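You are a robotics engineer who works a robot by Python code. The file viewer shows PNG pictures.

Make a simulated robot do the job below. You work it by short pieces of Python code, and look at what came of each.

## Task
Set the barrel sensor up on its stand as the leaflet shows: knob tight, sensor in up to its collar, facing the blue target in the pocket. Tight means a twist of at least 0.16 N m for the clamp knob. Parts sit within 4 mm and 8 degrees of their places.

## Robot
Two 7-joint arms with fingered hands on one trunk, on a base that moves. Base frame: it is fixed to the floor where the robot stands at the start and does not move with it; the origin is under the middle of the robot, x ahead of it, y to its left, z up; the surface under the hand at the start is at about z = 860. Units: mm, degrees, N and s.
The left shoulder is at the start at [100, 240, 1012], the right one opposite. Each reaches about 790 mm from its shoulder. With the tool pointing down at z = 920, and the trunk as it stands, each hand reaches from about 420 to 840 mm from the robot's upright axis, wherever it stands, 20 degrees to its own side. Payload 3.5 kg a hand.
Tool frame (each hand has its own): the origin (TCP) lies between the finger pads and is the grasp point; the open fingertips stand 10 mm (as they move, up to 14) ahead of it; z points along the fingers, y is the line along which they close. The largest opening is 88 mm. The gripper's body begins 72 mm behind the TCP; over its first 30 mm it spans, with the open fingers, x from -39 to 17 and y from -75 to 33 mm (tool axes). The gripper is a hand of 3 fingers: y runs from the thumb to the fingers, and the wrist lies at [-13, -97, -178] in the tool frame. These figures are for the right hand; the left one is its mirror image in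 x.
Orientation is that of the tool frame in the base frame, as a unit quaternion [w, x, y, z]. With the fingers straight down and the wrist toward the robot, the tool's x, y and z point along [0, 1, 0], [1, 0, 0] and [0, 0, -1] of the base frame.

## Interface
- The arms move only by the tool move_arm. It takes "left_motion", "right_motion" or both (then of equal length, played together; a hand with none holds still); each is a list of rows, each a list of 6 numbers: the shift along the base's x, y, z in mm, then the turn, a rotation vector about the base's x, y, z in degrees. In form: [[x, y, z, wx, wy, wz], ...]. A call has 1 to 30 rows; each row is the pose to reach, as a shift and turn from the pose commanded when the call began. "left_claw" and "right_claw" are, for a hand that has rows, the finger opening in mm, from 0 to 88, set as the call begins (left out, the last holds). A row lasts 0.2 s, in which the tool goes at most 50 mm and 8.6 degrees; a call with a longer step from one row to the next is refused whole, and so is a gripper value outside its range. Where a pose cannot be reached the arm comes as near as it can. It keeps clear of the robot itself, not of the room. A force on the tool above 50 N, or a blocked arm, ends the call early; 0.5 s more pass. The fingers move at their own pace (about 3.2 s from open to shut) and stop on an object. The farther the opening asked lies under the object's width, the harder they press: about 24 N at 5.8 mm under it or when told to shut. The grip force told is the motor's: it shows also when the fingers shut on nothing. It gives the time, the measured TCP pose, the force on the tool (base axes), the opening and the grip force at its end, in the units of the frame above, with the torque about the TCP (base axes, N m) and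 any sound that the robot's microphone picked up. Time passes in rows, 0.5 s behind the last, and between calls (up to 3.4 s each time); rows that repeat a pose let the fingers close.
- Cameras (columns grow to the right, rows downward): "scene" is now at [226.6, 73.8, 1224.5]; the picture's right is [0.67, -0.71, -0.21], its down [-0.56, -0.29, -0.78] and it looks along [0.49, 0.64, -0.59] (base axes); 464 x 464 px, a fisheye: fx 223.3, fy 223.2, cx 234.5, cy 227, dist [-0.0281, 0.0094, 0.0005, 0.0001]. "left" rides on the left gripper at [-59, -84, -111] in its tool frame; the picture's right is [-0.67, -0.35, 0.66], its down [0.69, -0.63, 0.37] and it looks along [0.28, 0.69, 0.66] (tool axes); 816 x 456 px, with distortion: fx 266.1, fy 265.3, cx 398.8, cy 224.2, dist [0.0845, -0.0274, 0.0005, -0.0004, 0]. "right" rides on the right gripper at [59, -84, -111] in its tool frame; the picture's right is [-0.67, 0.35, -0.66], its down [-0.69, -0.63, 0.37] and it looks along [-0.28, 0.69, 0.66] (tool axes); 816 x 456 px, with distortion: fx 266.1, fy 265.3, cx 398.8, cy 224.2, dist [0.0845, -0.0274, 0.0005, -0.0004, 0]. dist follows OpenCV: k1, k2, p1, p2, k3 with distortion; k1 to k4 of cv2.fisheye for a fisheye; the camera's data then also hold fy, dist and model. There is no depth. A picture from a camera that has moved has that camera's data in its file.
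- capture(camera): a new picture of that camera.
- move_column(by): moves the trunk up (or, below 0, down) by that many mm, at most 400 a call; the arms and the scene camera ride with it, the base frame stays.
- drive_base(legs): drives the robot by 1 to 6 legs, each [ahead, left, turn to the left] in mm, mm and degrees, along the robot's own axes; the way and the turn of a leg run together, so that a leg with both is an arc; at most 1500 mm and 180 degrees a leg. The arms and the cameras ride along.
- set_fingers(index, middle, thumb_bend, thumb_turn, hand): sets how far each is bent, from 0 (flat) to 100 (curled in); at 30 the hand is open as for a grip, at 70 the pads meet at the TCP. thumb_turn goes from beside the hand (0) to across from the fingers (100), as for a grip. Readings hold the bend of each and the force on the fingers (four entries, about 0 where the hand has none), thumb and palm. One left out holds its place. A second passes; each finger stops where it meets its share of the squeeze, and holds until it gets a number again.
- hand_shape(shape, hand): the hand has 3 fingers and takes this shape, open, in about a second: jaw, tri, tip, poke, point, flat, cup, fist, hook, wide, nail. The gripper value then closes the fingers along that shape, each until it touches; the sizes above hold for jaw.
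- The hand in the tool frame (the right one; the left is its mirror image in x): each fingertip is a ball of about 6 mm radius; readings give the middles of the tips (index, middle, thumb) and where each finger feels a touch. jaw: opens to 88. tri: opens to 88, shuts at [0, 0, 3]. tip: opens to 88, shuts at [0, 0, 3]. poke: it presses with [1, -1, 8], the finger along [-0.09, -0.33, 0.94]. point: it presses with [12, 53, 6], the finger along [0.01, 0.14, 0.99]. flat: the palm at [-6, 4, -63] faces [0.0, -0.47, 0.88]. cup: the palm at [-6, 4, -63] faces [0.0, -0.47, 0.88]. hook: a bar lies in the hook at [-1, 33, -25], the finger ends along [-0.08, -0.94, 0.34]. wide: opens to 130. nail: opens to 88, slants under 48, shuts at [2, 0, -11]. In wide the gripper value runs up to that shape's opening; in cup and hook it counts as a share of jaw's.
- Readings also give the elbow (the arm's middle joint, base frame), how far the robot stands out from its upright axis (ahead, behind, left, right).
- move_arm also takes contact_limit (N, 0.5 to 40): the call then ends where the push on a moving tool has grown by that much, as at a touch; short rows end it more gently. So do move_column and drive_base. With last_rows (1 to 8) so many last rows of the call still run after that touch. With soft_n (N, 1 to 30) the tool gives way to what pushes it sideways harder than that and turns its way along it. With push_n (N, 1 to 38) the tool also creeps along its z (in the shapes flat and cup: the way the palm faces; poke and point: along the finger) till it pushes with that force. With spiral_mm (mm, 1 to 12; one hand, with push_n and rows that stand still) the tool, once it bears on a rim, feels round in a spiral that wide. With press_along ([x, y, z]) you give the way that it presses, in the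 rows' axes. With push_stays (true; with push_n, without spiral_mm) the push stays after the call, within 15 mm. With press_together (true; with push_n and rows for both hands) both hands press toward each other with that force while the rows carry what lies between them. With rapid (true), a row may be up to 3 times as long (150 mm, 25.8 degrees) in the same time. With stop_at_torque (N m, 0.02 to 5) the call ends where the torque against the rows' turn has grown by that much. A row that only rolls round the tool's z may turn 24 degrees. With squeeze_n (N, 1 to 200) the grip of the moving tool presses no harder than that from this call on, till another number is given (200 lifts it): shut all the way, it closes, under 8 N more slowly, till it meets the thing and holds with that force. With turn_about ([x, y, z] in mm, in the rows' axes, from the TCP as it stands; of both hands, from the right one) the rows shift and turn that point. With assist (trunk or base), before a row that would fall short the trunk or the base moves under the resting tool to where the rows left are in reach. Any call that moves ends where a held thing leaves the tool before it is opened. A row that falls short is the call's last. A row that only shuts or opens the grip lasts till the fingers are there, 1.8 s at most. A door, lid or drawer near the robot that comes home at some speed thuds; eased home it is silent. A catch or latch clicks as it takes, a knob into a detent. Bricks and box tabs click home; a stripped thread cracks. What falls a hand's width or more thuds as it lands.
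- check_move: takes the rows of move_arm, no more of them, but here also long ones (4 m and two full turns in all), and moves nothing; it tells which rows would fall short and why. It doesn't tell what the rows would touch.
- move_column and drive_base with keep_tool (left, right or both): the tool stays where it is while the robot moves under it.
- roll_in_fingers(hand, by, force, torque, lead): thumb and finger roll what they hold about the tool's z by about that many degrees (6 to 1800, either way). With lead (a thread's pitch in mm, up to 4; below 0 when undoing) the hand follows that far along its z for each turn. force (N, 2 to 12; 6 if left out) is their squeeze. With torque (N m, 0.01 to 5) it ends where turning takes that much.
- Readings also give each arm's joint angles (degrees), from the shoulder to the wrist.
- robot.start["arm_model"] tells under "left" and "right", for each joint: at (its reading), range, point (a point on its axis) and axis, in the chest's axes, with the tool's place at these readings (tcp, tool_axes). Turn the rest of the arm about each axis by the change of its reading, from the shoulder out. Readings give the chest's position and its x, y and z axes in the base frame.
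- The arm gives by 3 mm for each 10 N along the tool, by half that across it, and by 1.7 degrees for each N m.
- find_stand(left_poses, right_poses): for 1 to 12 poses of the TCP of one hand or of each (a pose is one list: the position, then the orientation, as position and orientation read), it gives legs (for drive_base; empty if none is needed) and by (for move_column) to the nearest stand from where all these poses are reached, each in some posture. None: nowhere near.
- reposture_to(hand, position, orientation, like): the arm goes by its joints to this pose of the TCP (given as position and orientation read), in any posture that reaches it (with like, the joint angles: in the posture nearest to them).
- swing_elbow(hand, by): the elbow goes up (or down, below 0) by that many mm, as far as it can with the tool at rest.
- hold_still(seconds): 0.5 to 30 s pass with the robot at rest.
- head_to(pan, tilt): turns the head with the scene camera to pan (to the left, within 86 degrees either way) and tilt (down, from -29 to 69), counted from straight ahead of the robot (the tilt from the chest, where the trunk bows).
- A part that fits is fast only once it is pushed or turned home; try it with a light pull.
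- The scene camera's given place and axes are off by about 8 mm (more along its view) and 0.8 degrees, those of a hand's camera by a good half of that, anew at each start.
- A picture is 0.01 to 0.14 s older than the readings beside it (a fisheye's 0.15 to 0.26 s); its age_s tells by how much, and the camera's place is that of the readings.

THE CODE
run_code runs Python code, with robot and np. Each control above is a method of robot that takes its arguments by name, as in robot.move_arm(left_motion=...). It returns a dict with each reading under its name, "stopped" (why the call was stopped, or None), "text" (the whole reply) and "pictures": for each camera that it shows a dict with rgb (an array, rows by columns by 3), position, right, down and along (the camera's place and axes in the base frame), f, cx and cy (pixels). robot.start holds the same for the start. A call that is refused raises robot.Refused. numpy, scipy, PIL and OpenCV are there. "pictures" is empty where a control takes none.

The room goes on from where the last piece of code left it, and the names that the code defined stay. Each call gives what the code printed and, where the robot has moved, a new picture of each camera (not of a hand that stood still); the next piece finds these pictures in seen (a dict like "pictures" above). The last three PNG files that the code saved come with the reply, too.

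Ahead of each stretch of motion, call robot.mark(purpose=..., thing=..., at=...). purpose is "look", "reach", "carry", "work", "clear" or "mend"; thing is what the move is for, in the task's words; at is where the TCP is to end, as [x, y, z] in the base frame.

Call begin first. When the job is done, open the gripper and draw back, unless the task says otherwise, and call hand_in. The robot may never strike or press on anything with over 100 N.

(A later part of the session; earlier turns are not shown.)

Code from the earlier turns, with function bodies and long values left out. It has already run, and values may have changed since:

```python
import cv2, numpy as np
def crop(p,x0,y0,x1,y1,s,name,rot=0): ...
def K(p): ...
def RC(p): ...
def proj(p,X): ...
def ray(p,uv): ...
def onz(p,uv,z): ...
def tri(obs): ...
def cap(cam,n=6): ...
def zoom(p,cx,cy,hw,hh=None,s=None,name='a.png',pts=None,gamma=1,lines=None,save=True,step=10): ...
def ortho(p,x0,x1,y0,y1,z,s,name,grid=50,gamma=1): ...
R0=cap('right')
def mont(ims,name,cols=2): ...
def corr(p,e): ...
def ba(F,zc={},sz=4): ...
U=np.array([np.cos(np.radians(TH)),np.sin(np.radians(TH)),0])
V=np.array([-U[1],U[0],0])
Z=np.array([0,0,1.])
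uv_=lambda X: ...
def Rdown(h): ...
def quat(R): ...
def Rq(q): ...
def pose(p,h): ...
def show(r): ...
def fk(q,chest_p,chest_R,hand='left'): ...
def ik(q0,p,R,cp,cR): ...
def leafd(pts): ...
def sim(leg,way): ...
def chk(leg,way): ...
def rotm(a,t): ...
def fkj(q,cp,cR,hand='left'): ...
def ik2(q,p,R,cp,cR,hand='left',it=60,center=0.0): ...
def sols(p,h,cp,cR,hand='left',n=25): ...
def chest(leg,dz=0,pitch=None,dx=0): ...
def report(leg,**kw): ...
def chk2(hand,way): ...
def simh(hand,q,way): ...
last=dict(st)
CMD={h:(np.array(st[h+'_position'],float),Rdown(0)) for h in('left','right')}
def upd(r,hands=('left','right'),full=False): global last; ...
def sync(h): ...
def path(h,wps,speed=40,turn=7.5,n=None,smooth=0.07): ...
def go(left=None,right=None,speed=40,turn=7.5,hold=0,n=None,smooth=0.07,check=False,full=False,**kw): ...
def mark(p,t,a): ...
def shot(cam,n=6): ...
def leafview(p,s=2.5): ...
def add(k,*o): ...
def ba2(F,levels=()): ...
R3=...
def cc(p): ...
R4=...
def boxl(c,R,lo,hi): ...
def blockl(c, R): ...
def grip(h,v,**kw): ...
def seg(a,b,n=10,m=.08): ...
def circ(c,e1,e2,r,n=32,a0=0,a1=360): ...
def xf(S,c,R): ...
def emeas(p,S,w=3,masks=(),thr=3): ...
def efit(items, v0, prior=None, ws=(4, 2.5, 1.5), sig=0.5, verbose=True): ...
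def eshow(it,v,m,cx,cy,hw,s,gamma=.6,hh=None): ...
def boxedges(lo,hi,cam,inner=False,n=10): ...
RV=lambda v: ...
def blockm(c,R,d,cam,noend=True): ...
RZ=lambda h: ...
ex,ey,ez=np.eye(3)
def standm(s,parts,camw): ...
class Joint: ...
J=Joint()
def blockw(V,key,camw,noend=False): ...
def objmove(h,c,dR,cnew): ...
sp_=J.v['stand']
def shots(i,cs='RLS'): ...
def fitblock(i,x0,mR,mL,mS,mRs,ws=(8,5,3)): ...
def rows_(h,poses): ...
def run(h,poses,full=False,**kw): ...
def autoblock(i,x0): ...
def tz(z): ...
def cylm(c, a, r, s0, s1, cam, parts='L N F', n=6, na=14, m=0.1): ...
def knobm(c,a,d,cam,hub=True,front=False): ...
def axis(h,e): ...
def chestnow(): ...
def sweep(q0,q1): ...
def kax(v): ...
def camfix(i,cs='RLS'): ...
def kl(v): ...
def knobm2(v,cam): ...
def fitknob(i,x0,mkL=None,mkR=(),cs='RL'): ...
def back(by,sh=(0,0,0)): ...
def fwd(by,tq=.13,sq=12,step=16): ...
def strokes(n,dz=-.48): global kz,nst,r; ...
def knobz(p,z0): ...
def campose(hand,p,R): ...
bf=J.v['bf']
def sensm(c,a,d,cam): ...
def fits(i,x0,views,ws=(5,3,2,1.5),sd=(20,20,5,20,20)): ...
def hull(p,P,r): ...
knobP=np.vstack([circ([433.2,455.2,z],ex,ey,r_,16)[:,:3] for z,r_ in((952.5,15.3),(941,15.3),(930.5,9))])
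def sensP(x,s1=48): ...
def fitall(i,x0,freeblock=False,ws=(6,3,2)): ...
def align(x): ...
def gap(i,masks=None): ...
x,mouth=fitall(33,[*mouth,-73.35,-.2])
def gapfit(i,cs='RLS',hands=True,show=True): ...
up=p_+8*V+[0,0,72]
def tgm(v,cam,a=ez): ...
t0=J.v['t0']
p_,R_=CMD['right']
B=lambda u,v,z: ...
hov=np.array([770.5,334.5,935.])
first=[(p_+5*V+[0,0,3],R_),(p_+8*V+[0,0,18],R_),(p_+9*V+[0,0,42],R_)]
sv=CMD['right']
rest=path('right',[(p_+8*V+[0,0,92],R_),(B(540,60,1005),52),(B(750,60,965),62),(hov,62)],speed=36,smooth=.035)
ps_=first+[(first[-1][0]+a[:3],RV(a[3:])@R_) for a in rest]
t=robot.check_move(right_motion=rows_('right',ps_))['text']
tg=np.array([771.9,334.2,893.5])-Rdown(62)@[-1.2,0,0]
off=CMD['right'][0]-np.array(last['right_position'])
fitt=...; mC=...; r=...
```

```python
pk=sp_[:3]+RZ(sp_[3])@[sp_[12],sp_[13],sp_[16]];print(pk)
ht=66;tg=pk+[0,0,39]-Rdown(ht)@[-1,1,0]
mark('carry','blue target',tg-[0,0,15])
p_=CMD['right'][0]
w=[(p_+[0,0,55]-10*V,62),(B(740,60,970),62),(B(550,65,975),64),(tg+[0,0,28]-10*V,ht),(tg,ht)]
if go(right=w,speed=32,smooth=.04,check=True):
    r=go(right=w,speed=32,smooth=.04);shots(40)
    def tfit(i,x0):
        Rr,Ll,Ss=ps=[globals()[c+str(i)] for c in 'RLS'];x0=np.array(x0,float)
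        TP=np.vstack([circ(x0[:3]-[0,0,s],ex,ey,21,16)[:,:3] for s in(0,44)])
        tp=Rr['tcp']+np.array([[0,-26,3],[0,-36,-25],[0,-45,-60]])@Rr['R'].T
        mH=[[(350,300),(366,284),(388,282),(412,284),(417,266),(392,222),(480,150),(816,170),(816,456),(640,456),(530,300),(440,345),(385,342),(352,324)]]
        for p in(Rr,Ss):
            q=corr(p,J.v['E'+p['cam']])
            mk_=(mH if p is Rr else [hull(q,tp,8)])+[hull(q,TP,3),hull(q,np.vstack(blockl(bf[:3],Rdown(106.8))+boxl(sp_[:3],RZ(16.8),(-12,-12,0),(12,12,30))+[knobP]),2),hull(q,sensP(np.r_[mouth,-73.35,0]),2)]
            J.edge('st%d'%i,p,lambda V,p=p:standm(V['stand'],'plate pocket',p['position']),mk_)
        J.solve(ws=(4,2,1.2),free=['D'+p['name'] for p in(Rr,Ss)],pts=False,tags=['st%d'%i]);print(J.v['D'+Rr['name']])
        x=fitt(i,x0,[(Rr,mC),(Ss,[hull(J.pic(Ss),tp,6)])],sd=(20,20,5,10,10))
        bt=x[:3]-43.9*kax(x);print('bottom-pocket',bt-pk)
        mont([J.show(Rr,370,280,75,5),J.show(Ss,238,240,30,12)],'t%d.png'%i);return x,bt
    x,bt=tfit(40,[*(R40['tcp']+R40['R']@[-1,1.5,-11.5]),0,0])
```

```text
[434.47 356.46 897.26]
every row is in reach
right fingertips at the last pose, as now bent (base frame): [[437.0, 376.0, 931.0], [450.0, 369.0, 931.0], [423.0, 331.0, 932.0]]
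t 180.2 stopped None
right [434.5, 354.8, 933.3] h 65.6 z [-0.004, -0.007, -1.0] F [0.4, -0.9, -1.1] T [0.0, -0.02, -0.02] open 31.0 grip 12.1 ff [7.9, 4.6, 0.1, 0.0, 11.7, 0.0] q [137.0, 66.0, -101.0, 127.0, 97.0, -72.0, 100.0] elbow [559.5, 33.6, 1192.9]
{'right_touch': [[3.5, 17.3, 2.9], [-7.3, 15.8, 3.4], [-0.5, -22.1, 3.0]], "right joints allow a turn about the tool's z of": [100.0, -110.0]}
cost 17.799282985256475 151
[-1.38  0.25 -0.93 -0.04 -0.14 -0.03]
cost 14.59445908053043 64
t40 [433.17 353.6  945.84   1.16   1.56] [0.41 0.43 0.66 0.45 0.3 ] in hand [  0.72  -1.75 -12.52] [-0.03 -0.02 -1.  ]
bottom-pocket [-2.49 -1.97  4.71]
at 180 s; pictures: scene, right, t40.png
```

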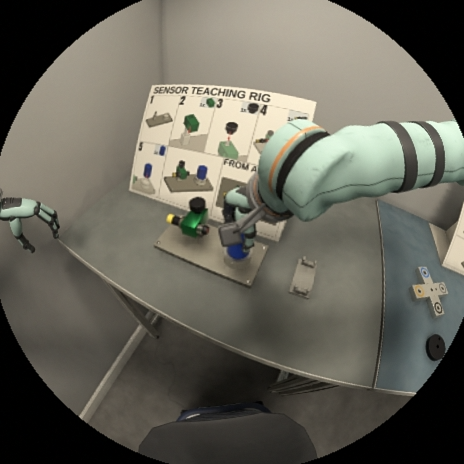

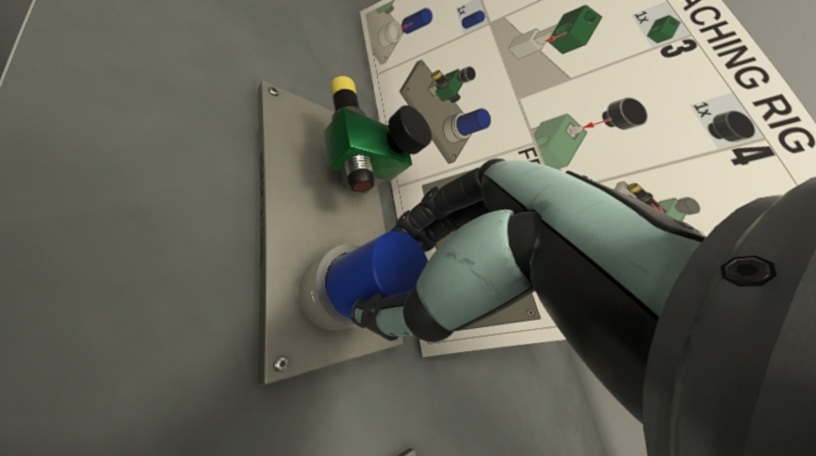

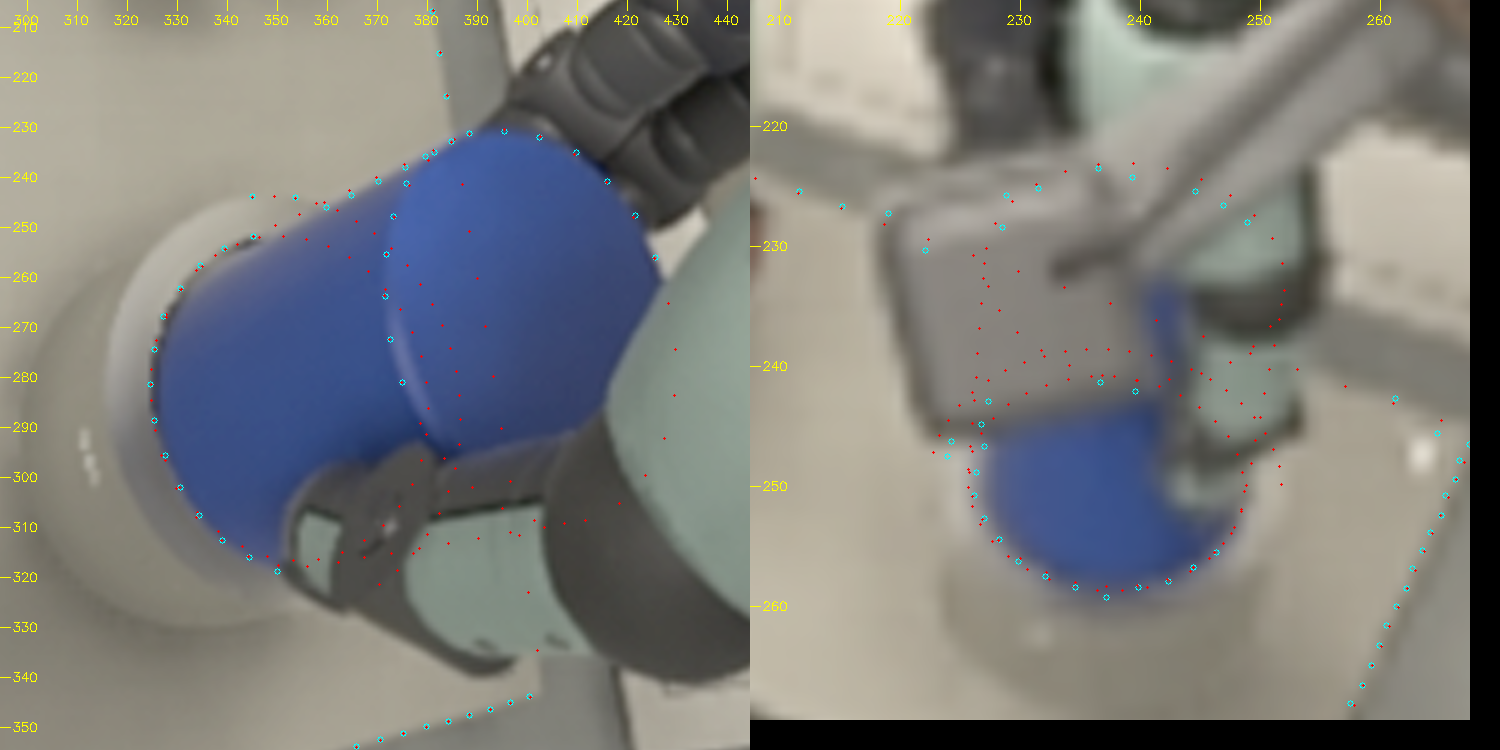

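```python
def blue(p):
    q=dict(J.pic(p));f=p['rgb'].astype(float);b=np.clip((f[...,2]-f[...,0])*1.2+60,0,255);rr=np.clip(f[...,0],0,255)
    q['rgb']=np.dstack([b,b,rr*.5]).astype(np.uint8);return q
def tblue(p,x0,mk_=mC):
    qb=blue(p);q=J.pic(p)
    its=[(lambda x:qb,lambda x:cylm(x[:3],kax(x),20.15,-43.9,0,q['position'],'f0',8,20),mk_),(lambda x:q,lambda x:cylm(x[:3],kax(x),20.15,-43.9,0,q['position'],'L b1 f1',8,20),mk_)]
    x,M=efit(its,x0,ws=(4,2,1.3));print('cam frame',RC(q)@(x[:3]-q['position']),'bottom-pocket',x[:3]-43.9*kax(x)-pk)
    return x,[eshow(i,x,m,370,280,60,6,1) for i,m in zip(its,M)]
_,i1=tblue(R39,J.v['t39']);x,i2=tblue(R40,J.v['t40'])
J.need(L40);J.v['DL40']=J.v['DL36'].copy()
mont(i2+[i1[0],zoom(J.pic(L40),465,22,30,s=12,save=False,gamma=.6,lines=[circ(x[:3]-43.9*kax(x),ex,ey,20.15,40,0,359.9)[:,:3]])],'t40b.png')
```

```text
fit [771.76 334.04 903.68  -0.28  -0.38] 
 sd [0.25 0.25 0.38 0.29 0.18] med px 0.08850603119513017 46
cam frame [  2.59  21.52 137.14] bottom-pocket [337.58 -22.63 -37.48]
fit [433.53 353.9  945.65   0.07   0.33] 
 sd [0.25 0.27 0.4  0.32 0.2 ] med px 0.16746831699590375 47
cam frame [  2.37  22.27 136.93] bottom-pocket [-1.19 -2.51  4.5 ]
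at 180 s; pictures: t40b.png
```

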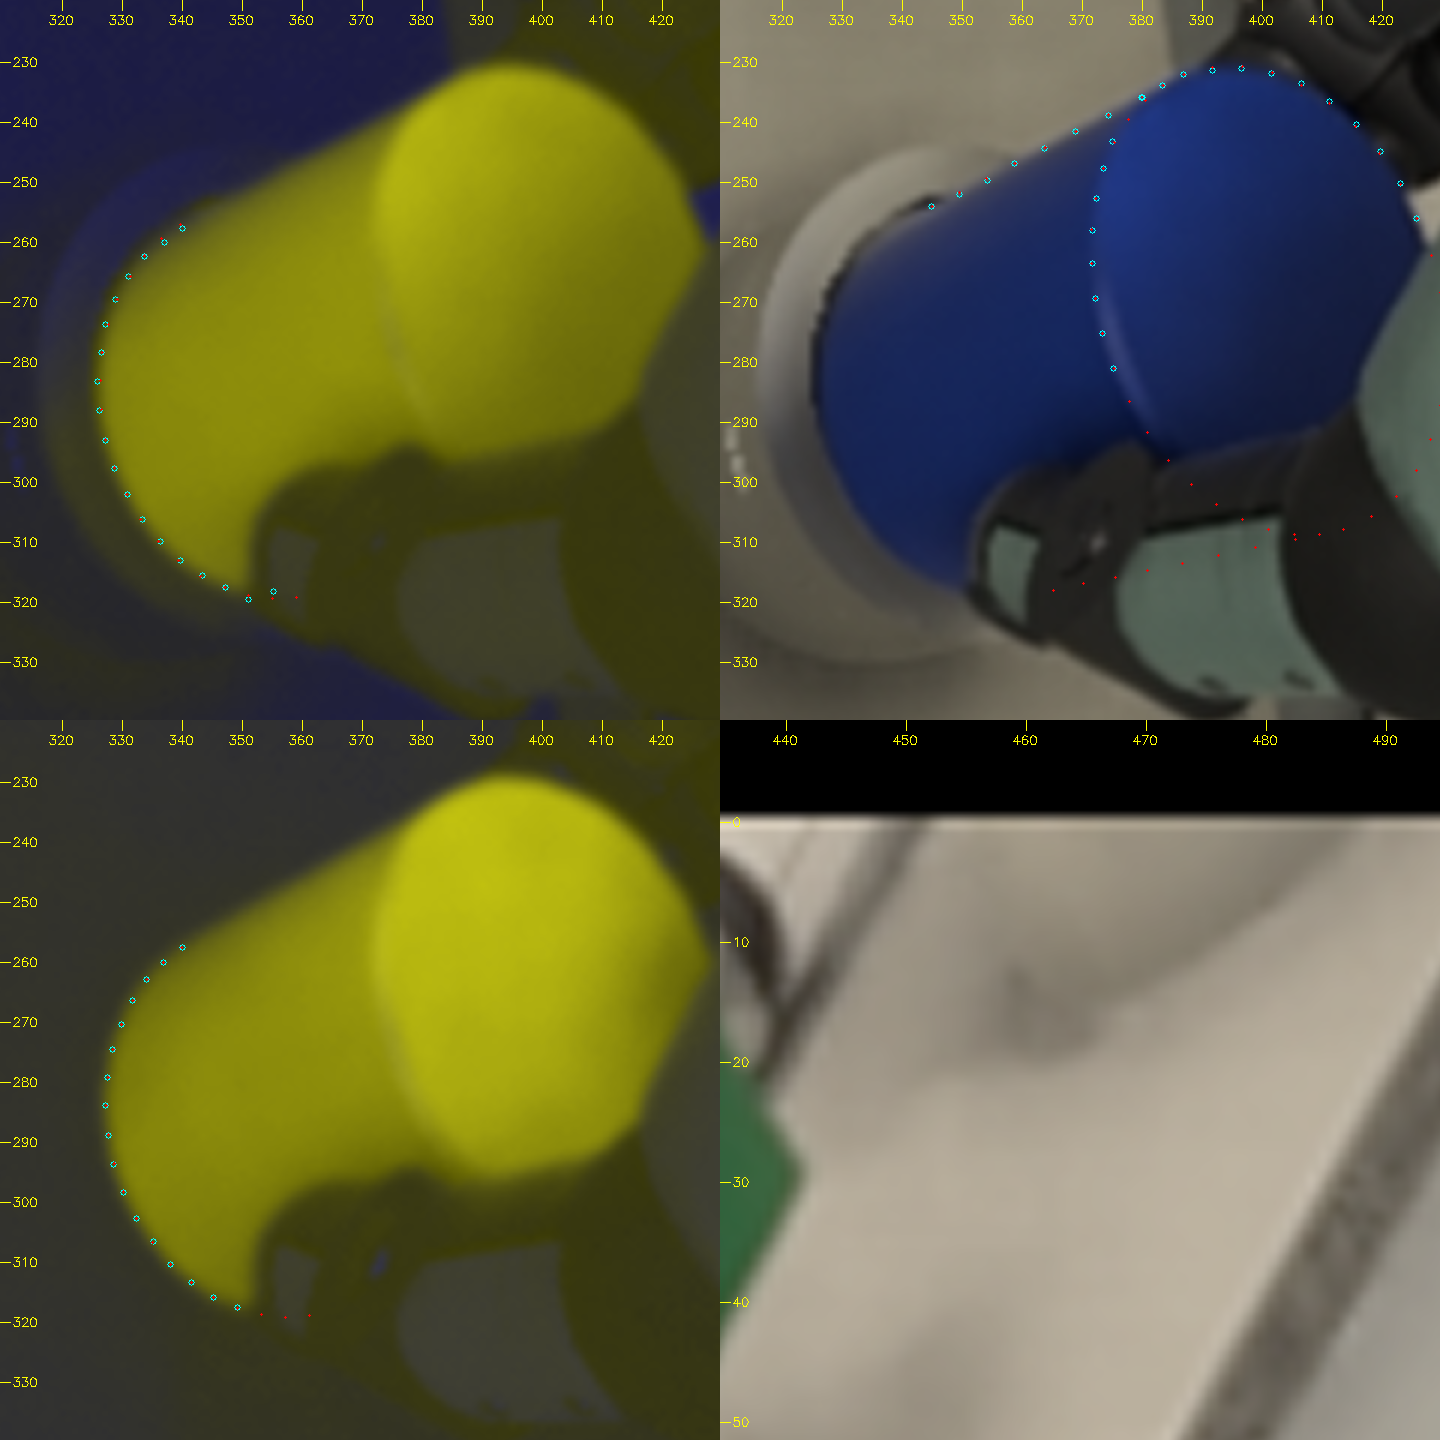

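```python
sv={k:J.v[k].copy() for k in('t0','b3','DR3','DR4')}
J.items=[i for i in J.items if not(i['tag']=='t0' and i['p'] is R0)]
for wgt in(0,3):
    J.solve(ws=(2,1.2),free=['t0','b3','DR3','DR4'],pts=False,tags=['t0','b3'],extra=lambda Vv:np.array([(Vv['t0'][2]-Vv['t0'][4]-(Vv['b3'][2]-13.47))*wgt]))
    print(J.v['t0'],J.sd['t0'],J.v['b3'],J.v['DR3'],J.v['DR4'])
q=J.pic(R40);bt=x[:3]-43.9*kax(x)
sc=J.v['t0'][3]/20.15
print(sc,q['position']+(bt-q['position'])*sc-pk)
it=[(lambda c:q,lambda c:np.vstack([circ(c,ex,ey,sp_[14],30,135,265),circ(c-[0,0,sp_[16]],ex,ey,sp_[14],20,170,270)]),[])]
c,M=efit(it,pk,prior=lambda c:(c[2:]-pk[2:])/.1,ws=(2,1.3));print(c-pk)
mont([eshow(it[0],c,M[0],350,285,60,7)],'t40c.png',1)
```

```text
cost 20.545411651062906 314
[770.48 333.33 905.15  19.82  43.18] [0.87 0.95 0.97 0.18 0.43] [800.41 263.82 875.25  43.05] [ 0.15 -0.06  0.44 -0.01  0.01  0.01] [-0.18 -0.01 -0.42 -0.01 -0.04 -0.  ]
cost 20.675590911682413 314
[770.57 333.44 905.03  19.83  43.24] [0.48 0.51 0.49 0.08 0.19] [800.42 263.82 875.24  43.05] [ 0.15 -0.05  0.43 -0.01  0.01  0.01] [-0.18 -0.02 -0.41 -0.01 -0.04 -0.  ]
0.9843147317644036 [-2.51 -3.28  6.73]
fit [434.56 356.96 897.23] 
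 sd [0.08 0.1  0.1 ] med px 0.20379620030451923 47
[ 0.09  0.5  -0.02]
at 180 s; pictures: t40c.png
```

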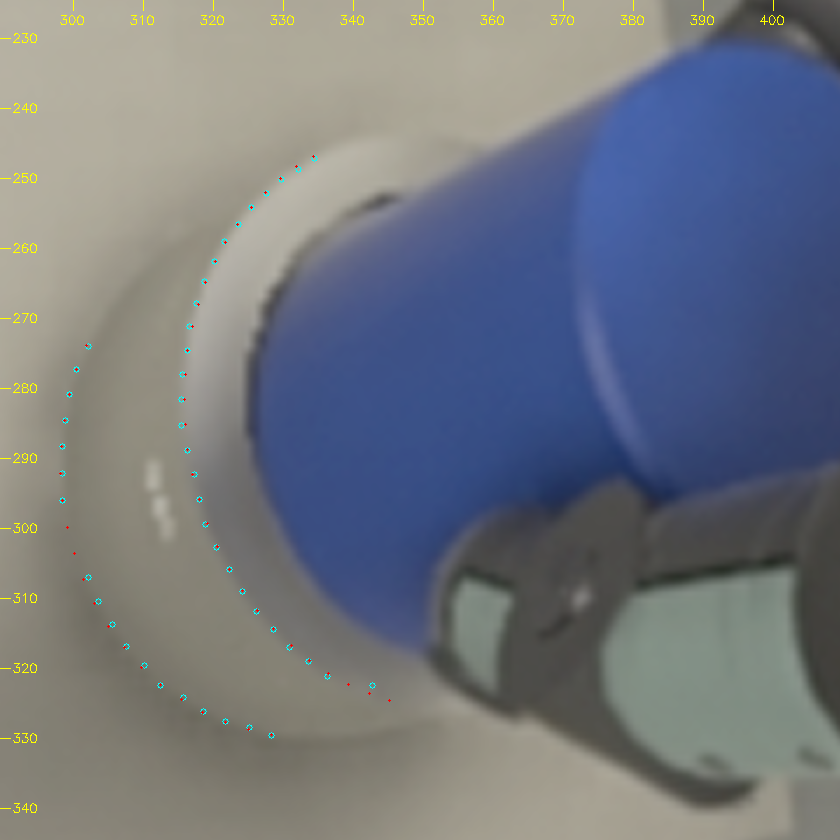

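```python
p_,R_=CMD['right']
ps_=[(p_+[2.5*a,3.6*a,-z],R_) for a,z in[(.6,1.5),(1,3.5),(1,5.5),(1,7.5),(1,9.5),(1,11.5),(1,13.5),(1,15),(1,16.5),(1,18),(1,19.5),(1,21)]]
r=run('right',ps_,contact_limit=4);shots(41)
x,bt=tfit(41,[*(x[:3]+R41['tcp']-R40['tcp']),0,0]);x,_=tblue(R41,x)
q=J.pic(R41);bt=x[:3]-43.9*kax(x);print(q['position']+(bt-q['position'])*sc-pk)
```

```text
t 181.9 stopped stopped in row 6 (right hand): the force on the tool changed by as much as was asked; the commanded pose now lies on the row's line, as far along as the tool got
right [435.2, 358.7, 929.1] h 65.8 z [-0.004, -0.007, -1.0] F [0.0, -0.3, -0.5] T [0.0, -0.01, 0.0] open 30.8 grip 12.2 ff [8.2, 4.8, 0.0, 0.0, 11.9, 0.1] q [135.0, 66.0, -101.0, 126.0, 95.0, -71.0, 100.0] elbow [563.3, 36.4, 1188.1]
{'right_touch': [[3.9, 16.8, 3.5], [-7.1, 15.7, 2.5], [-1.0, -22.0, 2.8]], "right joints allow a turn about the tool's z of": [100.0, -110.0], 'stopped in row 6 (right hand)': "the force on the tool changed by as much as was asked; the commanded pose now lies on the row's line, as far along as the tool got"}
cost 8.288405882703357 148
[-0.14 -0.37  0.27 -0.01  0.05  0.04]
cost 11.62102171094434 65
t41 [434.44 355.56 942.52   0.47   1.29] [0.45 0.48 0.72 0.49 0.32] in hand [ -0.59  -3.29 -13.39] [-0.02 -0.01 -1.  ]
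bottom-pocket [-1.02 -0.53  1.37]
fit [434.35 355.48 942.71   0.47   1.31] 
 sd [0.29 0.33 0.47 0.36 0.22] med px 0.26847154758510927 46
cam frame [  2.39  22.1  132.42] bottom-pocket [-1.12 -0.61  1.57]
[-2.39 -1.37  3.75]
at 182 s; pictures: scene, right, t41.png
```

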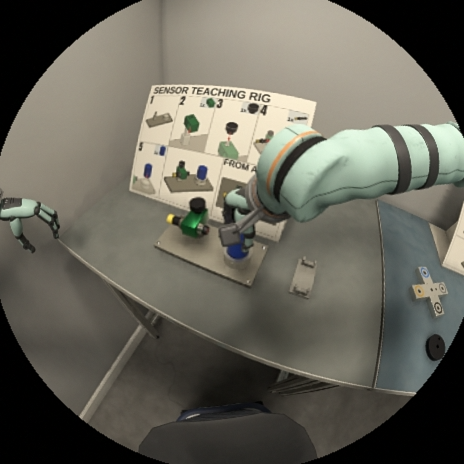

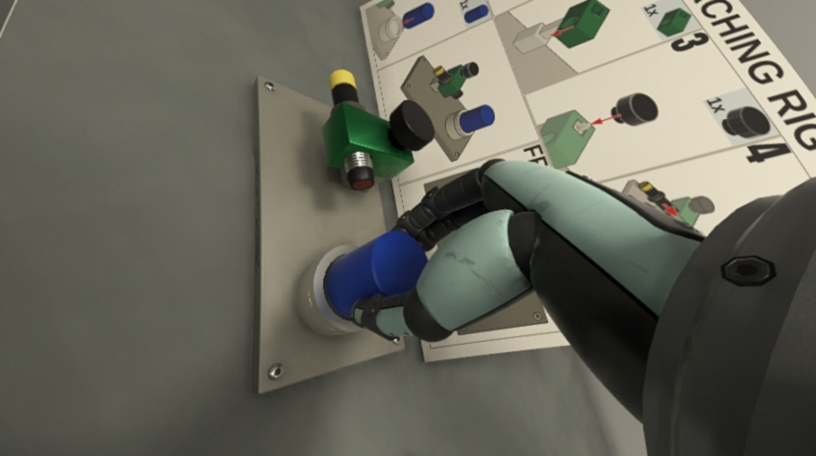

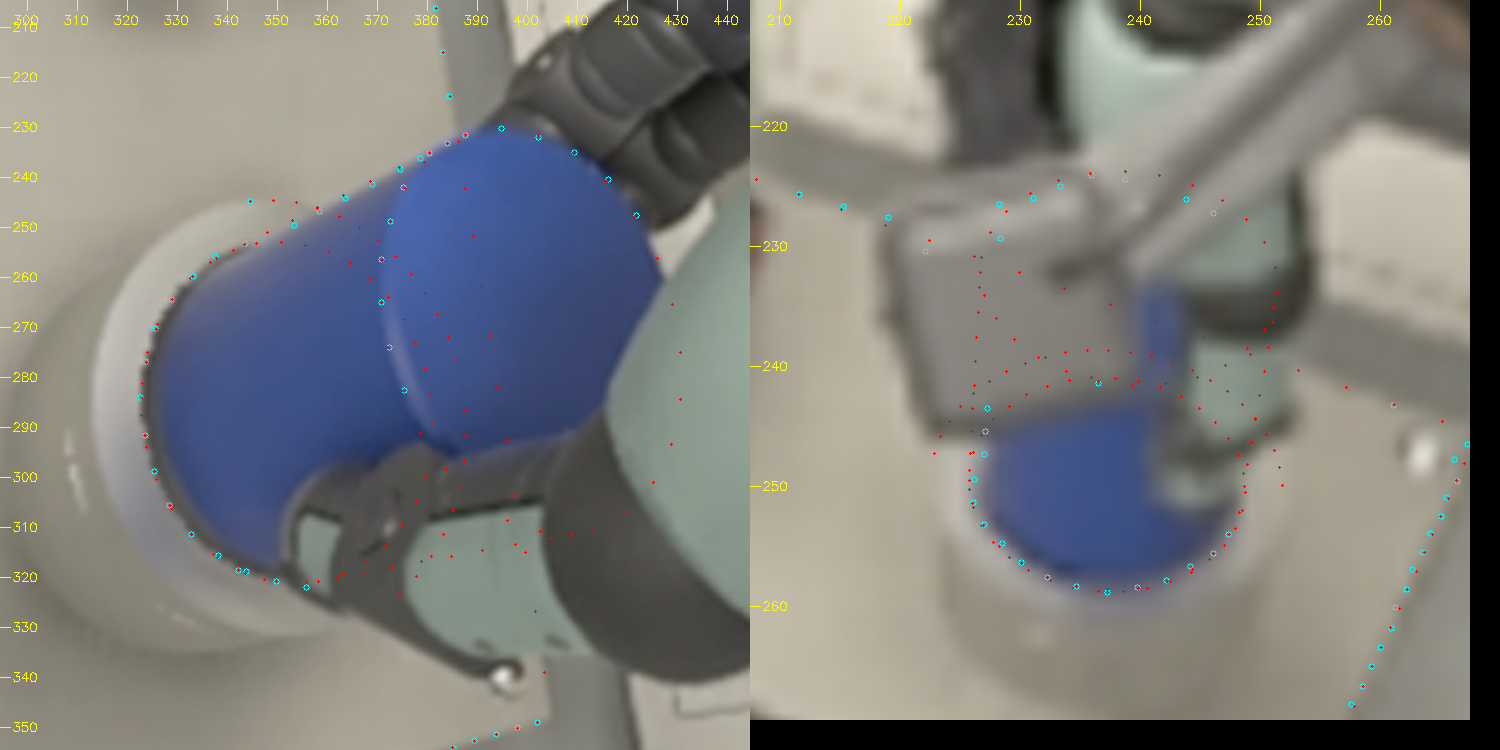

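```python
q0_=J.pic(R40);q=J.pic(R41)
cf=np.array([2.37,22.27,136.93]);x0=np.r_[q['position']+RC(q).T@cf,0,0.3]
qb=dict(q);f=R41['rgb'].astype(float);b_=np.clip((f[...,2]-f[...,0])*2+60,0,255);qb['rgb']=np.dstack([b_]*3).astype(np.uint8)
its=[(lambda x:qb,lambda x:cylm(x[:3],kax(x),20.15,-43.9,0,q['position'],'f0',8,20),mC),(lambda x:q,lambda x:cylm(x[:3],kax(x),20.15,-43.9,0,q['position'],'L b1 f1',8,20),mC)]
x,M=efit(its,x0,ws=(1.5,1.2));bt=x[:3]-43.9*kax(x)
it=[(lambda c:q,lambda c:np.vstack([circ(c,ex,ey,sp_[14],30,135,265),circ(c,ex,ey,sp_[15],30,140,255)]),[])]
c,M2=efit(it,pk,prior=lambda c:(c[2:]-pk[2:])/.1,ws=(1.5,1.2));print(c-pk)
for s_ in(.984,.992,1): print(s_,q['position']+(bt-q['position'])*s_-c)
mont([eshow((its[1][0],its[0][1]),x,M[0],345,285,50,7),eshow(it[0],c,M2[0],345,285,50,7)],'t41b.png')
```

```text
fit [436.34 357.32 940.21   0.34  -0.59] 
 sd [0.28 0.3  0.46 0.33 0.2 ] med px 0.12180781263465353 45
fit [434.39 356.55 897.25] 
 sd [0.06 0.07 0.1 ] med px 0.07065564003051947 61
[-0.07  0.09 -0.01]
0.984 [1.04 0.23 1.33]
0.992 [1.72 0.62 0.2 ]
1 [ 2.4   1.02 -0.94]
at 182 s; pictures: t41b.png
```

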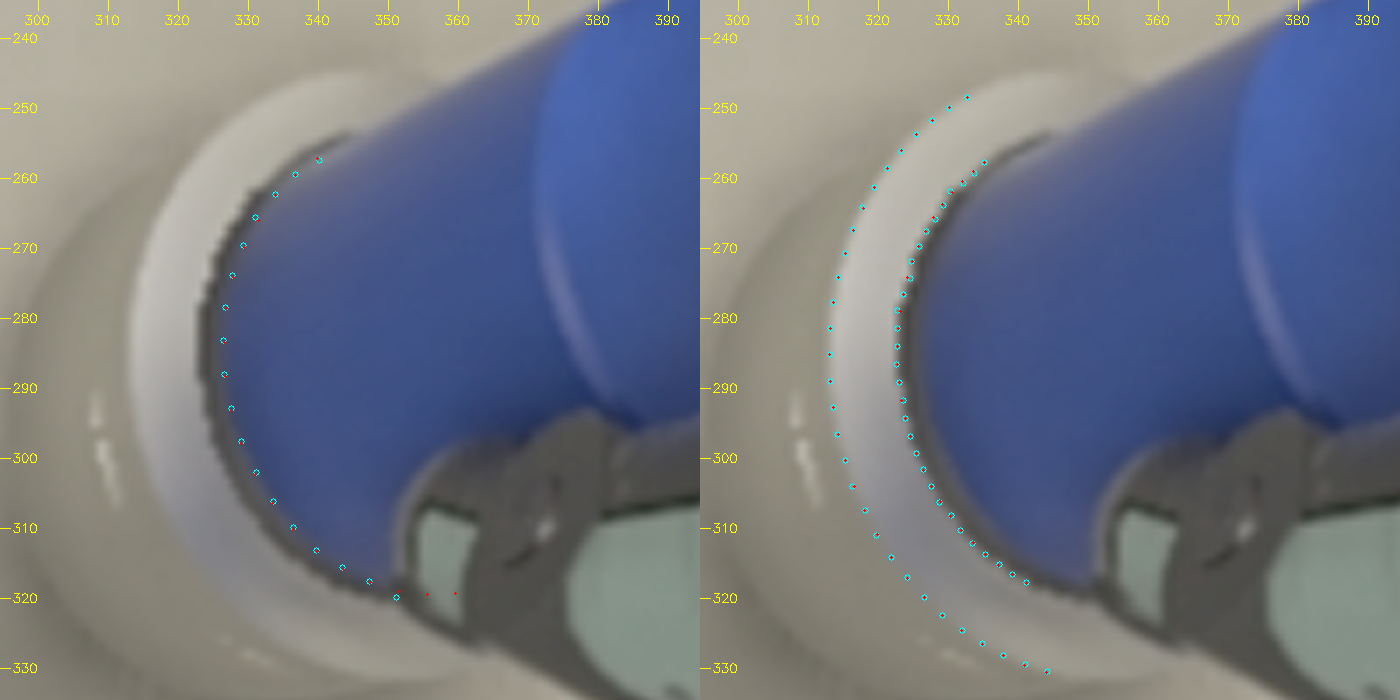

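```python
rows=[[-1.6,-.55,.3]]+[[-1.6,-.55,-z] for z in(.4,1.8,3.5,5.5,7.5,9,10.5,12,13.5,15)]
r=upd(robot.move_arm(right_motion=rows,contact_limit=4),['right']);sync('right');shots(42)
mont([zoom(R42,360,280,66,s=6,save=False,gamma=.6),zoom(S42,238,245,30,s=12,save=False,gamma=.6),zoom(R37,437,385,50,s=7,save=False,gamma=.8)],'t42.png')
```

```text
Traceback (most recent call last):
  File "code81", line 3, in <module>
    r=upd(robot.move_arm(right_motion=rows,contact_limit=4),['right']);sync('right');shots(42)
          ~~~~~~~~~~~~~~^^^^^^^^^^^^^^^^^^^^^^^^^^^^^^^^^^^
Refused: a row must be a list of 6 entries
at 182 s; pictures: none, as the robot has not moved
```

```python
r=upd(robot.move_arm(right_motion=[a+[0,0,0] for a in rows],contact_limit=4),['right']);sync('right');shots(42)
mont([zoom(R42,360,280,66,s=5,save=False,gamma=.6),zoom(S42,238,245,28,s=12,save=False,gamma=.6),zoom(R37,437,385,48,s=7,save=False,gamma=.8)],'t42.png')
```

```text
t 183.4 stopped stopped in row 5 (right hand): the force on the tool changed by as much as was asked; the commanded pose now lies on the row's line, as far along as the tool got
right [434.8, 359.5, 926.2] h 65.6 z [-0.004, -0.007, -1.0] F [-0.1, -1.0, -1.4] T [-0.05, -0.04, 0.01] open 30.8 grip 12.4 ff [8.0, 4.7, 0.0, 0.0, 11.8, 0.0] q [135.0, 66.0, -101.0, 127.0, 95.0, -71.0, 101.0] elbow [564.4, 35.9, 1181.3]
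{'right_touch': [[4.6, 17.4, 2.9], [-6.8, 16.5, 3.2], [0.6, -22.3, 3.2]], "right joints allow a turn about the tool's z of": [100.0, -110.0], 'stopped in row 5 (right hand)': "the force on the tool changed by as much as was asked; the commanded pose now lies on the row's line, as far along as the tool got"}
at 183 s; pictures: scene, t42.png
```

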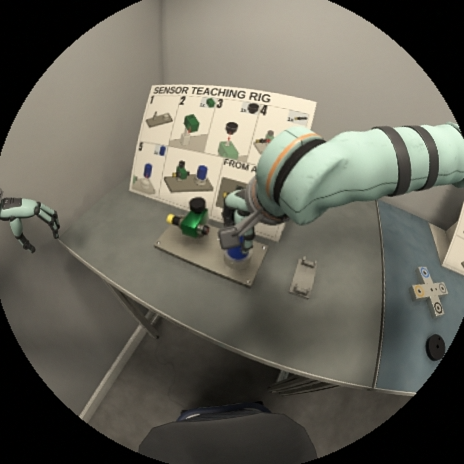

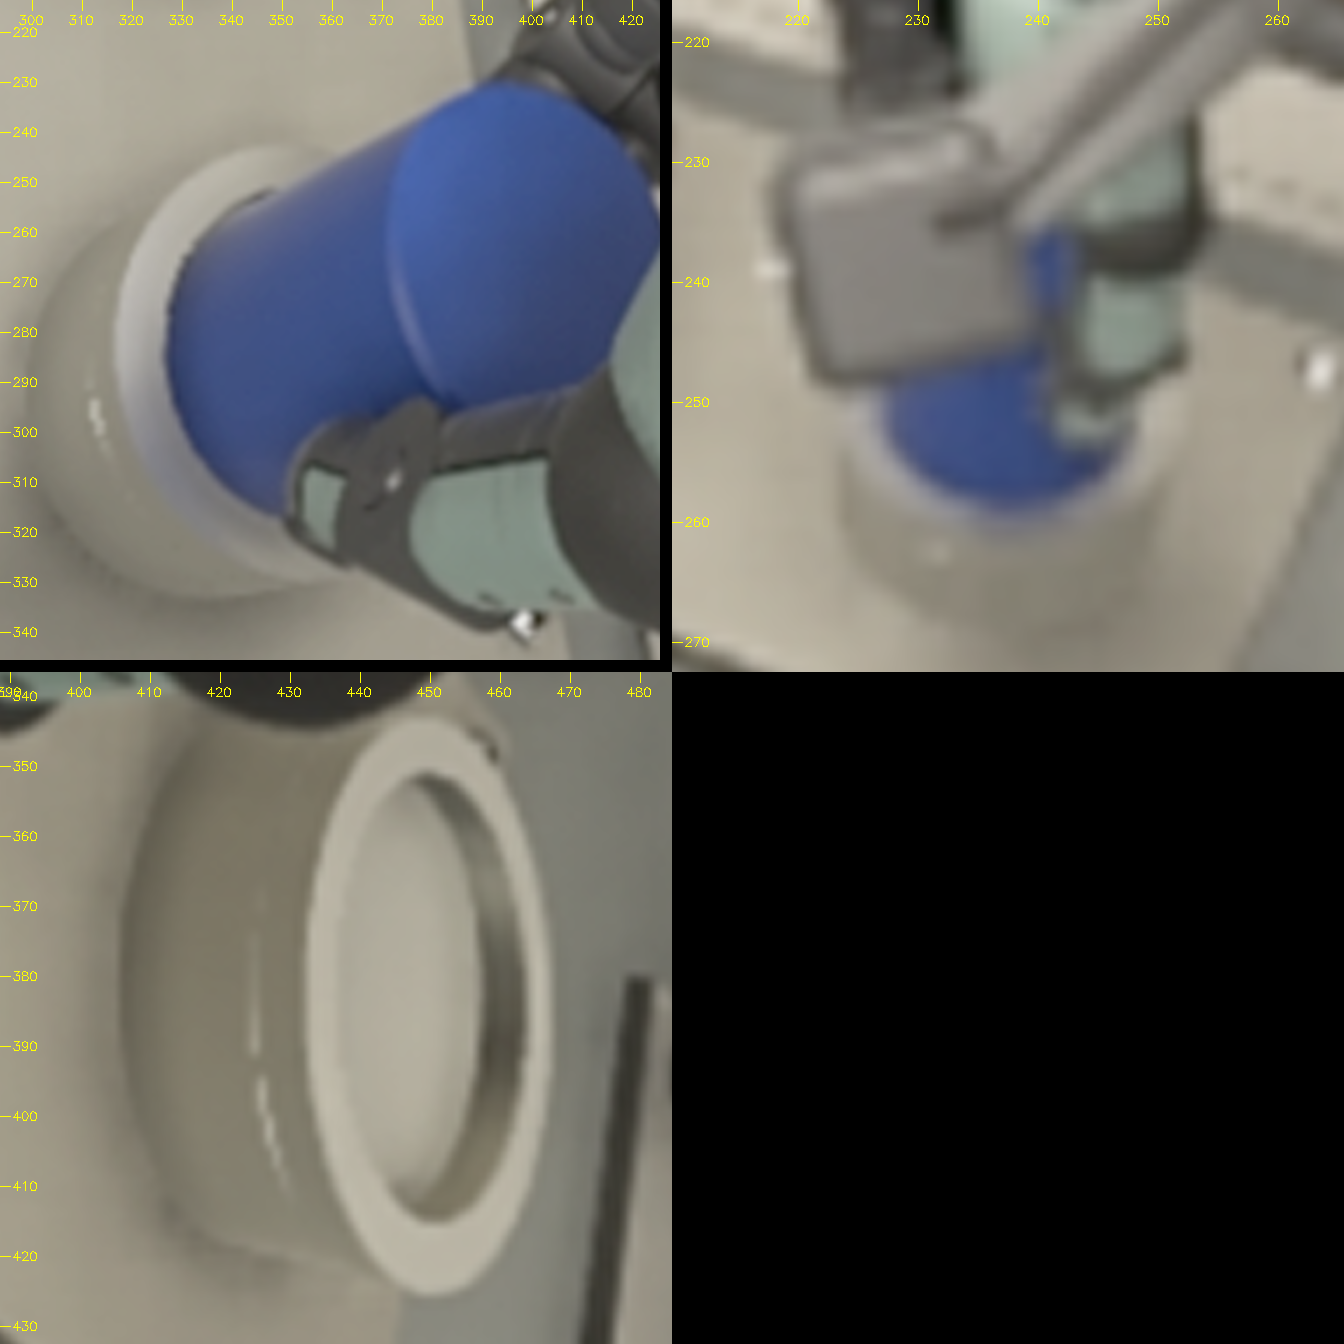

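```python
q=J.pic(R36);an=np.degrees(np.arctan2(*(pk-q['position'])[1::-1]))
it=[(lambda c:q,lambda c:np.vstack([circ(pk+[c[0],c[1],0],ex,ey,sp_[15],20,an-60,an+60),circ(pk+[c[0],c[1],-c[2]],ex,ey,sp_[15],20,an-60,an+60)]),[])]
c,_=efit(it,[0,0,5.5],ws=(2,1.3));depth=c[2]
def tfull(i,cf=np.array([2.37,22.27,136.93])):
    p=globals()['R%d'%i];q=corr(p,J.v['Eright']);tfit(i,np.r_[q['position']+RC(q).T@cf,0,0]);q=J.pic(p)
    its=[(lambda x:q,lambda x:cylm(x[:3],kax(x),20.15,-38,0,q['position'],'L b1 f1',8,20),mC)]
    x,M=efit(its,np.r_[q['position']+RC(q).T@cf,0,0],ws=(2,1.2));bt=x[:3]-43.9*kax(x)
    print('cf',RC(q)@(x[:3]-q['position']),'bottom',q['position']+(bt-q['position'])*.99-pk,'cam',q['position']);return x
tfull(42);print(J.pic(R41)['position'],J.pic(R40)['position'])
```

```text
fit [-0.39  0.04  5.86] 
 sd [0.19 0.18 0.15] med px 0.06434340201768579 40
cost 8.204181072991945 150
[-0.58  0.03 -0.09 -0.04 -0.02  0.  ]
cost 14.141224650203206 67
t42 [435.9  356.64 937.45   0.69  -0.58] [0.35 0.37 0.56 0.42 0.3 ] in hand [ -2.18  -2.24 -11.23] [ 0.   -0.02 -1.  ]
bottom-pocket [ 1.88  0.71 -3.71]
fit [435.95 356.78 937.4   -0.1   -0.85] 
 sd [3.63 3.24 5.06 1.83 1.76] med px 0.1269124232303075 28
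cf [  2.3   22.04 136.87] bottom [ 1.29 -0.25 -2.33] cam [ 351.58  306.8  1035.43]
[ 352.36  307.74 1037.72] [ 349.2   304.34 1044.08]
at 183 s; pictures: t42.png
```

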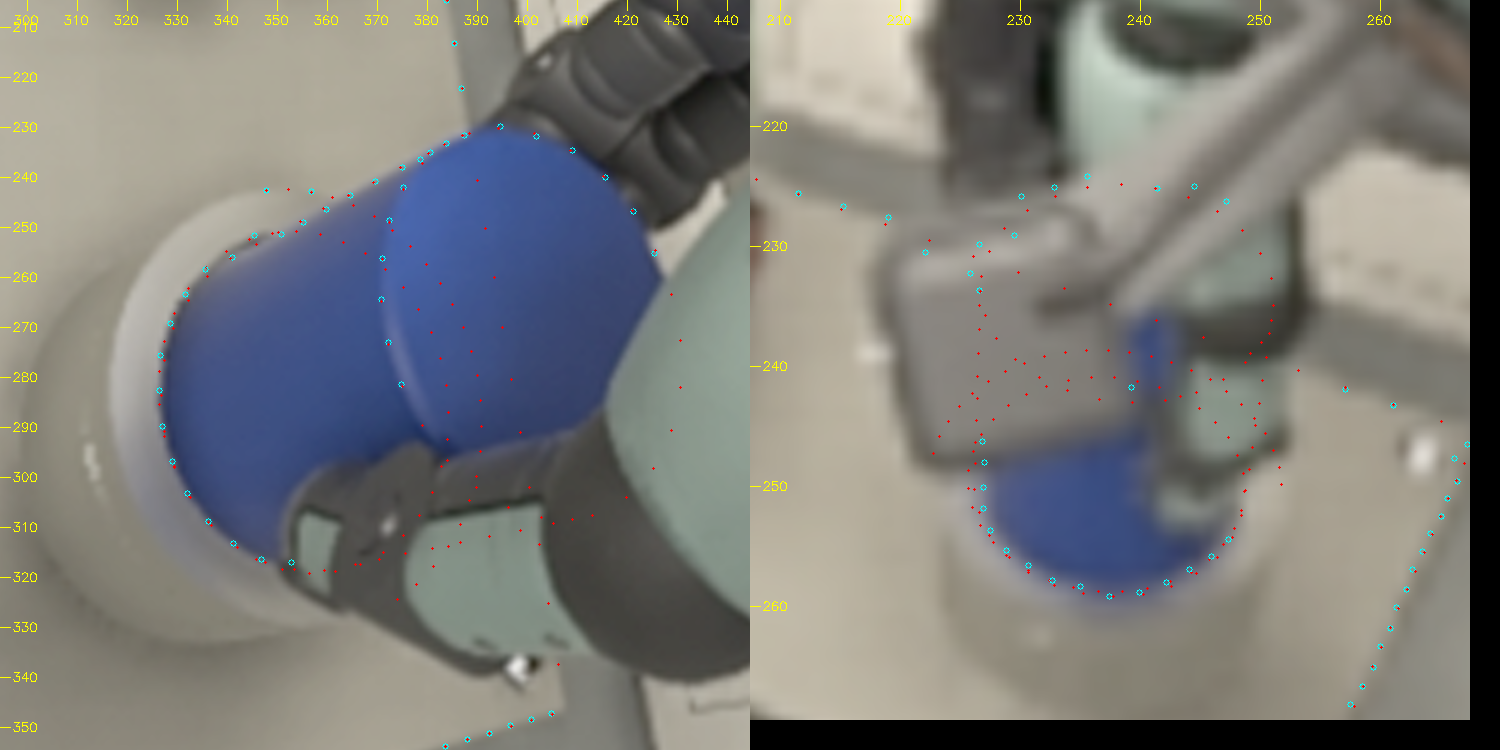

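```python
rows=[[-.9,-.3,-z,0,0,0] for z in(.2,1.4,2.6,3.6,4.5,5.3,6,6,6)]
r=upd(robot.move_arm(right_motion=rows,contact_limit=8),['right']);sync('right');shots(43)
x=tfull(43)
```

```text
t 185.4 stopped None
right [434.3, 358.3, 922.1] h 65.6 z [-0.004, -0.007, -1.0] F [1.8, 2.5, 3.4] T [-0.02, -0.01, -0.03] open 30.8 grip 11.5 ff [8.7, 5.9, 0.1, 0.1, 11.4, 0.0] q [135.0, 66.0, -101.0, 127.0, 94.0, -71.0, 102.0] elbow [564.5, 35.6, 1184.2]
{'left_mean force': [-0.08, -0.27, -0.22], 'right_mean force': [1.68, 2.23, 3.27], 'right_touch': [[3.8, 17.6, 3.6], [-7.4, 17.8, 3.8], [-0.1, -22.2, 3.4]], "right joints allow a turn about the tool's z of": [100.0, -120.0]}
cost 8.5464281131597 149
[-0.95  0.13 -0.02 -0.06 -0.05  0.01]
cost 13.646851298286311 64
t43 [438.02 359.29 929.95   0.89  -2.24] [0.42 0.44 0.64 0.51 0.31] in hand [-2.98  2.38 -7.87] [ 0.03 -0.04 -1.  ]
bottom-pocket [  5.28   3.52 -11.16]
fit [435.31 356.86 933.68  -0.16  -0.92] 
 sd [3.74 3.34 5.19 1.91 1.75] med px 0.09742258638324584 27
cf [  2.84  21.65 137.57] bottom [ 0.69 -0.22 -6.05] cam [ 350.28  306.23 1031.7 ]
at 185 s; pictures: scene, right, t43.png
```

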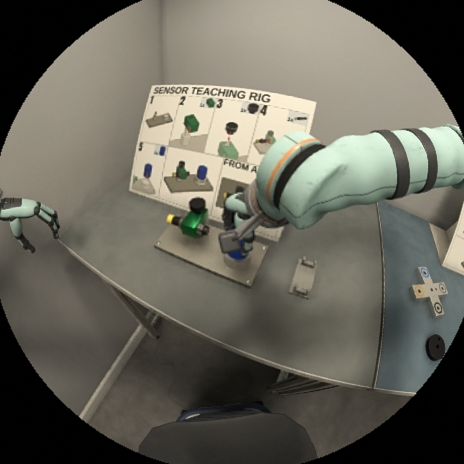

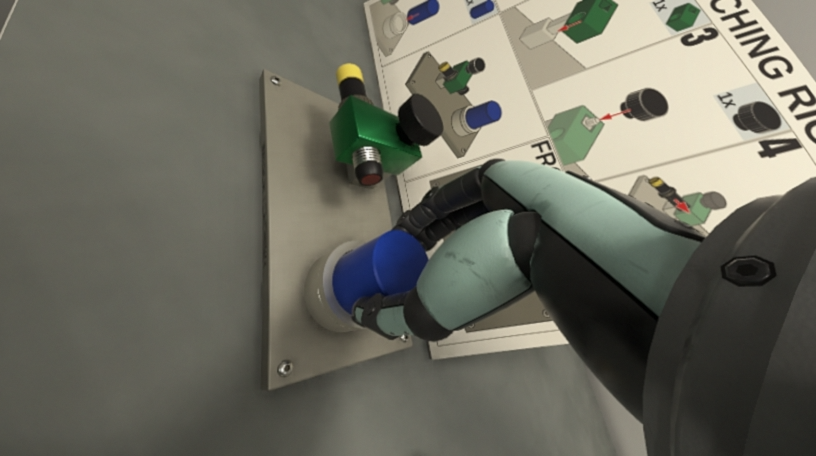

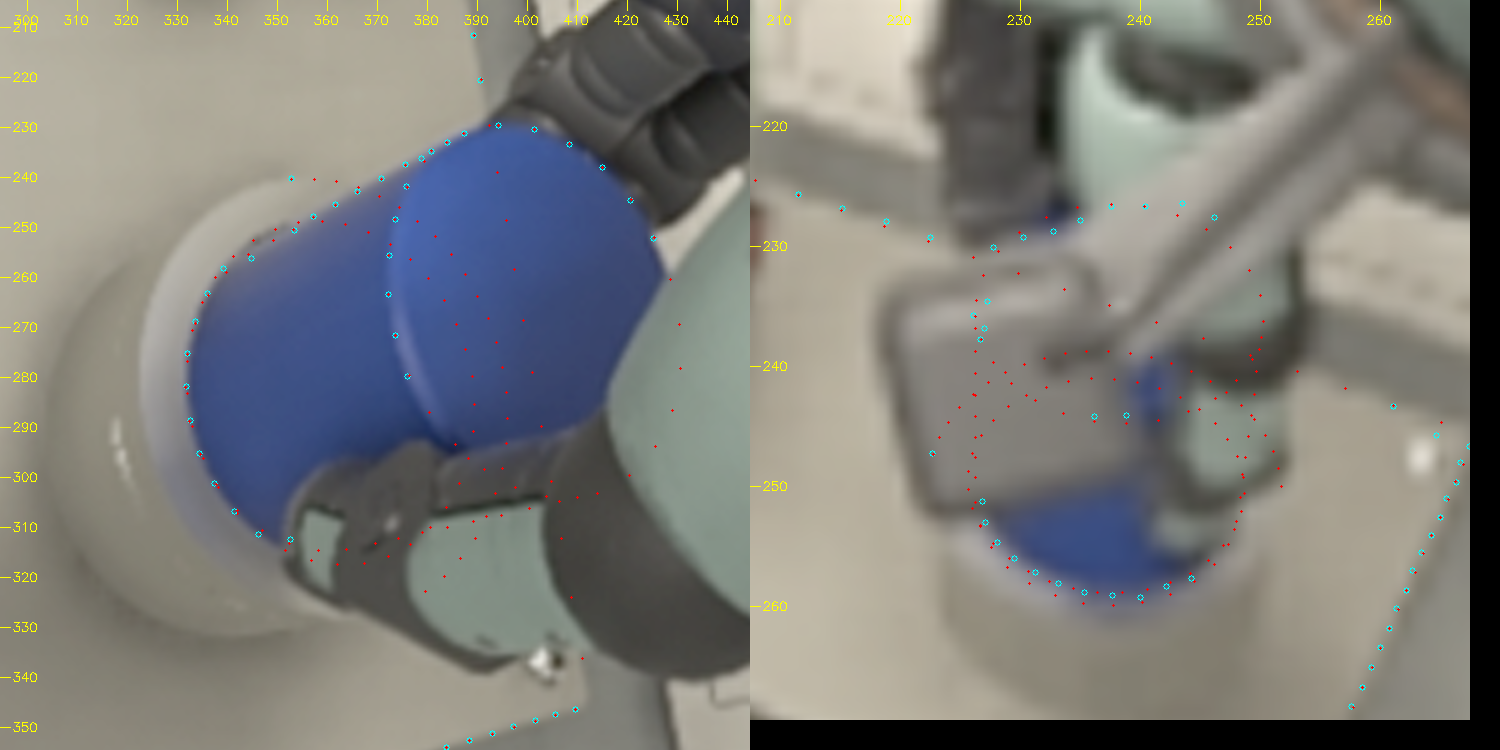

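```python
end=np.array([440,285,1000.])
mark('clear','blue target',end)
r=grip('right',64,squeeze_n=200);sync('right')
w=[(CMD['right'][0]+[0,0,55],66),(end,70)]
if go(right=w,speed=26,smooth=.06,check=True): r=go(right=w,speed=26,smooth=.06)
shots(44)
mHand=[[(340,310),(400,285),(420,255),(395,225),(480,155),(816,170),(816,456),(640,456),(520,320),(400,365),(340,350)]]
gapfit(44,hands=False)
J.var('tf',[434.5,356.5,934.8,0,0],[5,5,10,10,10]);J.var('kf',[433.2,455.2,952.3,0,0],[5,5,10,10,10])
for p in(R44,S44):
    J.edge('tf',p,lambda V,p=p:cylm(V['tf'][:3],kax(V['tf']),19.9,-36,0,p['position'],'L b1 f1',8,20),mHand if p is R44 else [])
for p in(R44,S44,L44):
    J.edge('kf',p,lambda V,p=p:knobm(V['kf'][:3],kax(V['kf']),J.v['kd'],p['position'],0,0),mHand if p is R44 else [])
J.solve(ws=(3,2,1.2),free=['tf','kf'],pts=False,tags=['tf','kf']);print('target',J.v['tf'],'expected top',pk[2]-depth+43.3,'knob',J.v['kf'])
ck=proj(J.pic(R44),[420,420,915])
mont([zoom(R44,*ck,84,s=4,save=False,gamma=.7),zoom(S44,212,240,56,s=6,save=False,gamma=.7),J.show(R44,*ck,84,4),J.show(L44,405,45,42,8)],'final.png')
```

```text
t 187.2 stopped None
right [434.3, 358.3, 922.1] h 65.6 z [-0.004, -0.007, -1.0] F [0.1, -0.5, 0.0] T [0.01, -0.03, 0.02] open 66.7 grip 0.0 ff [0.1, 0.0, 0.0, 0.0, 0.0, 0.1] q [135.0, 66.0, -101.0, 127.0, 94.0, -71.0, 102.0] elbow [564.5, 35.6, 1184.2]
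{'left_mean force': [0.06, -0.19, 0.03], 'right_mean force': [0.29, 0.14, 0.16], "right joints allow a turn about the tool's z of": [100.0, -120.0]}
[[5.5, 37.7, 4.3], [-10.0, 37.9, 3.2], [0.4, -39.3, 3.4]]
every row is in reach
right fingertips at the last pose, as now bent (base frame): [[447.0, 321.0, 994.0], [461.0, 317.0, 995.0], [426.0, 247.0, 995.0]]
t 189.2 stopped None
right [438.9, 284.8, 998.5] h 70.2 z [-0.001, 0.008, -1.0] F [0.1, -0.1, 0.4] T [-0.02, 0.03, -0.01] open 66.6 grip 0.1 ff [0.0, 0.0, 0.0, 0.1, 0.0, 0.1] q [144.0, 83.0, -95.0, 135.0, 112.0, -76.0, 87.0] elbow [568.0, -63.9, 1193.1]
{"right joints allow a turn about the tool's z of": [80.0, -90.0]}
cost 88.58736725037856 696
44 block [433.23 455.44 917.23  -0.05  -0.23   3.21] gap [-0.19  0.1   0.23  0.29  0.6 ] [0.21 0.15 0.17 0.61 0.48]
cost 20.09606179006666 223
target [434.57 356.37 934.44   0.26  -0.08] expected top 934.6957627648644 knob [432.78 455.14 952.74  -0.73  -1.4 ]
at 189 s; pictures: scene, right, final.png
```

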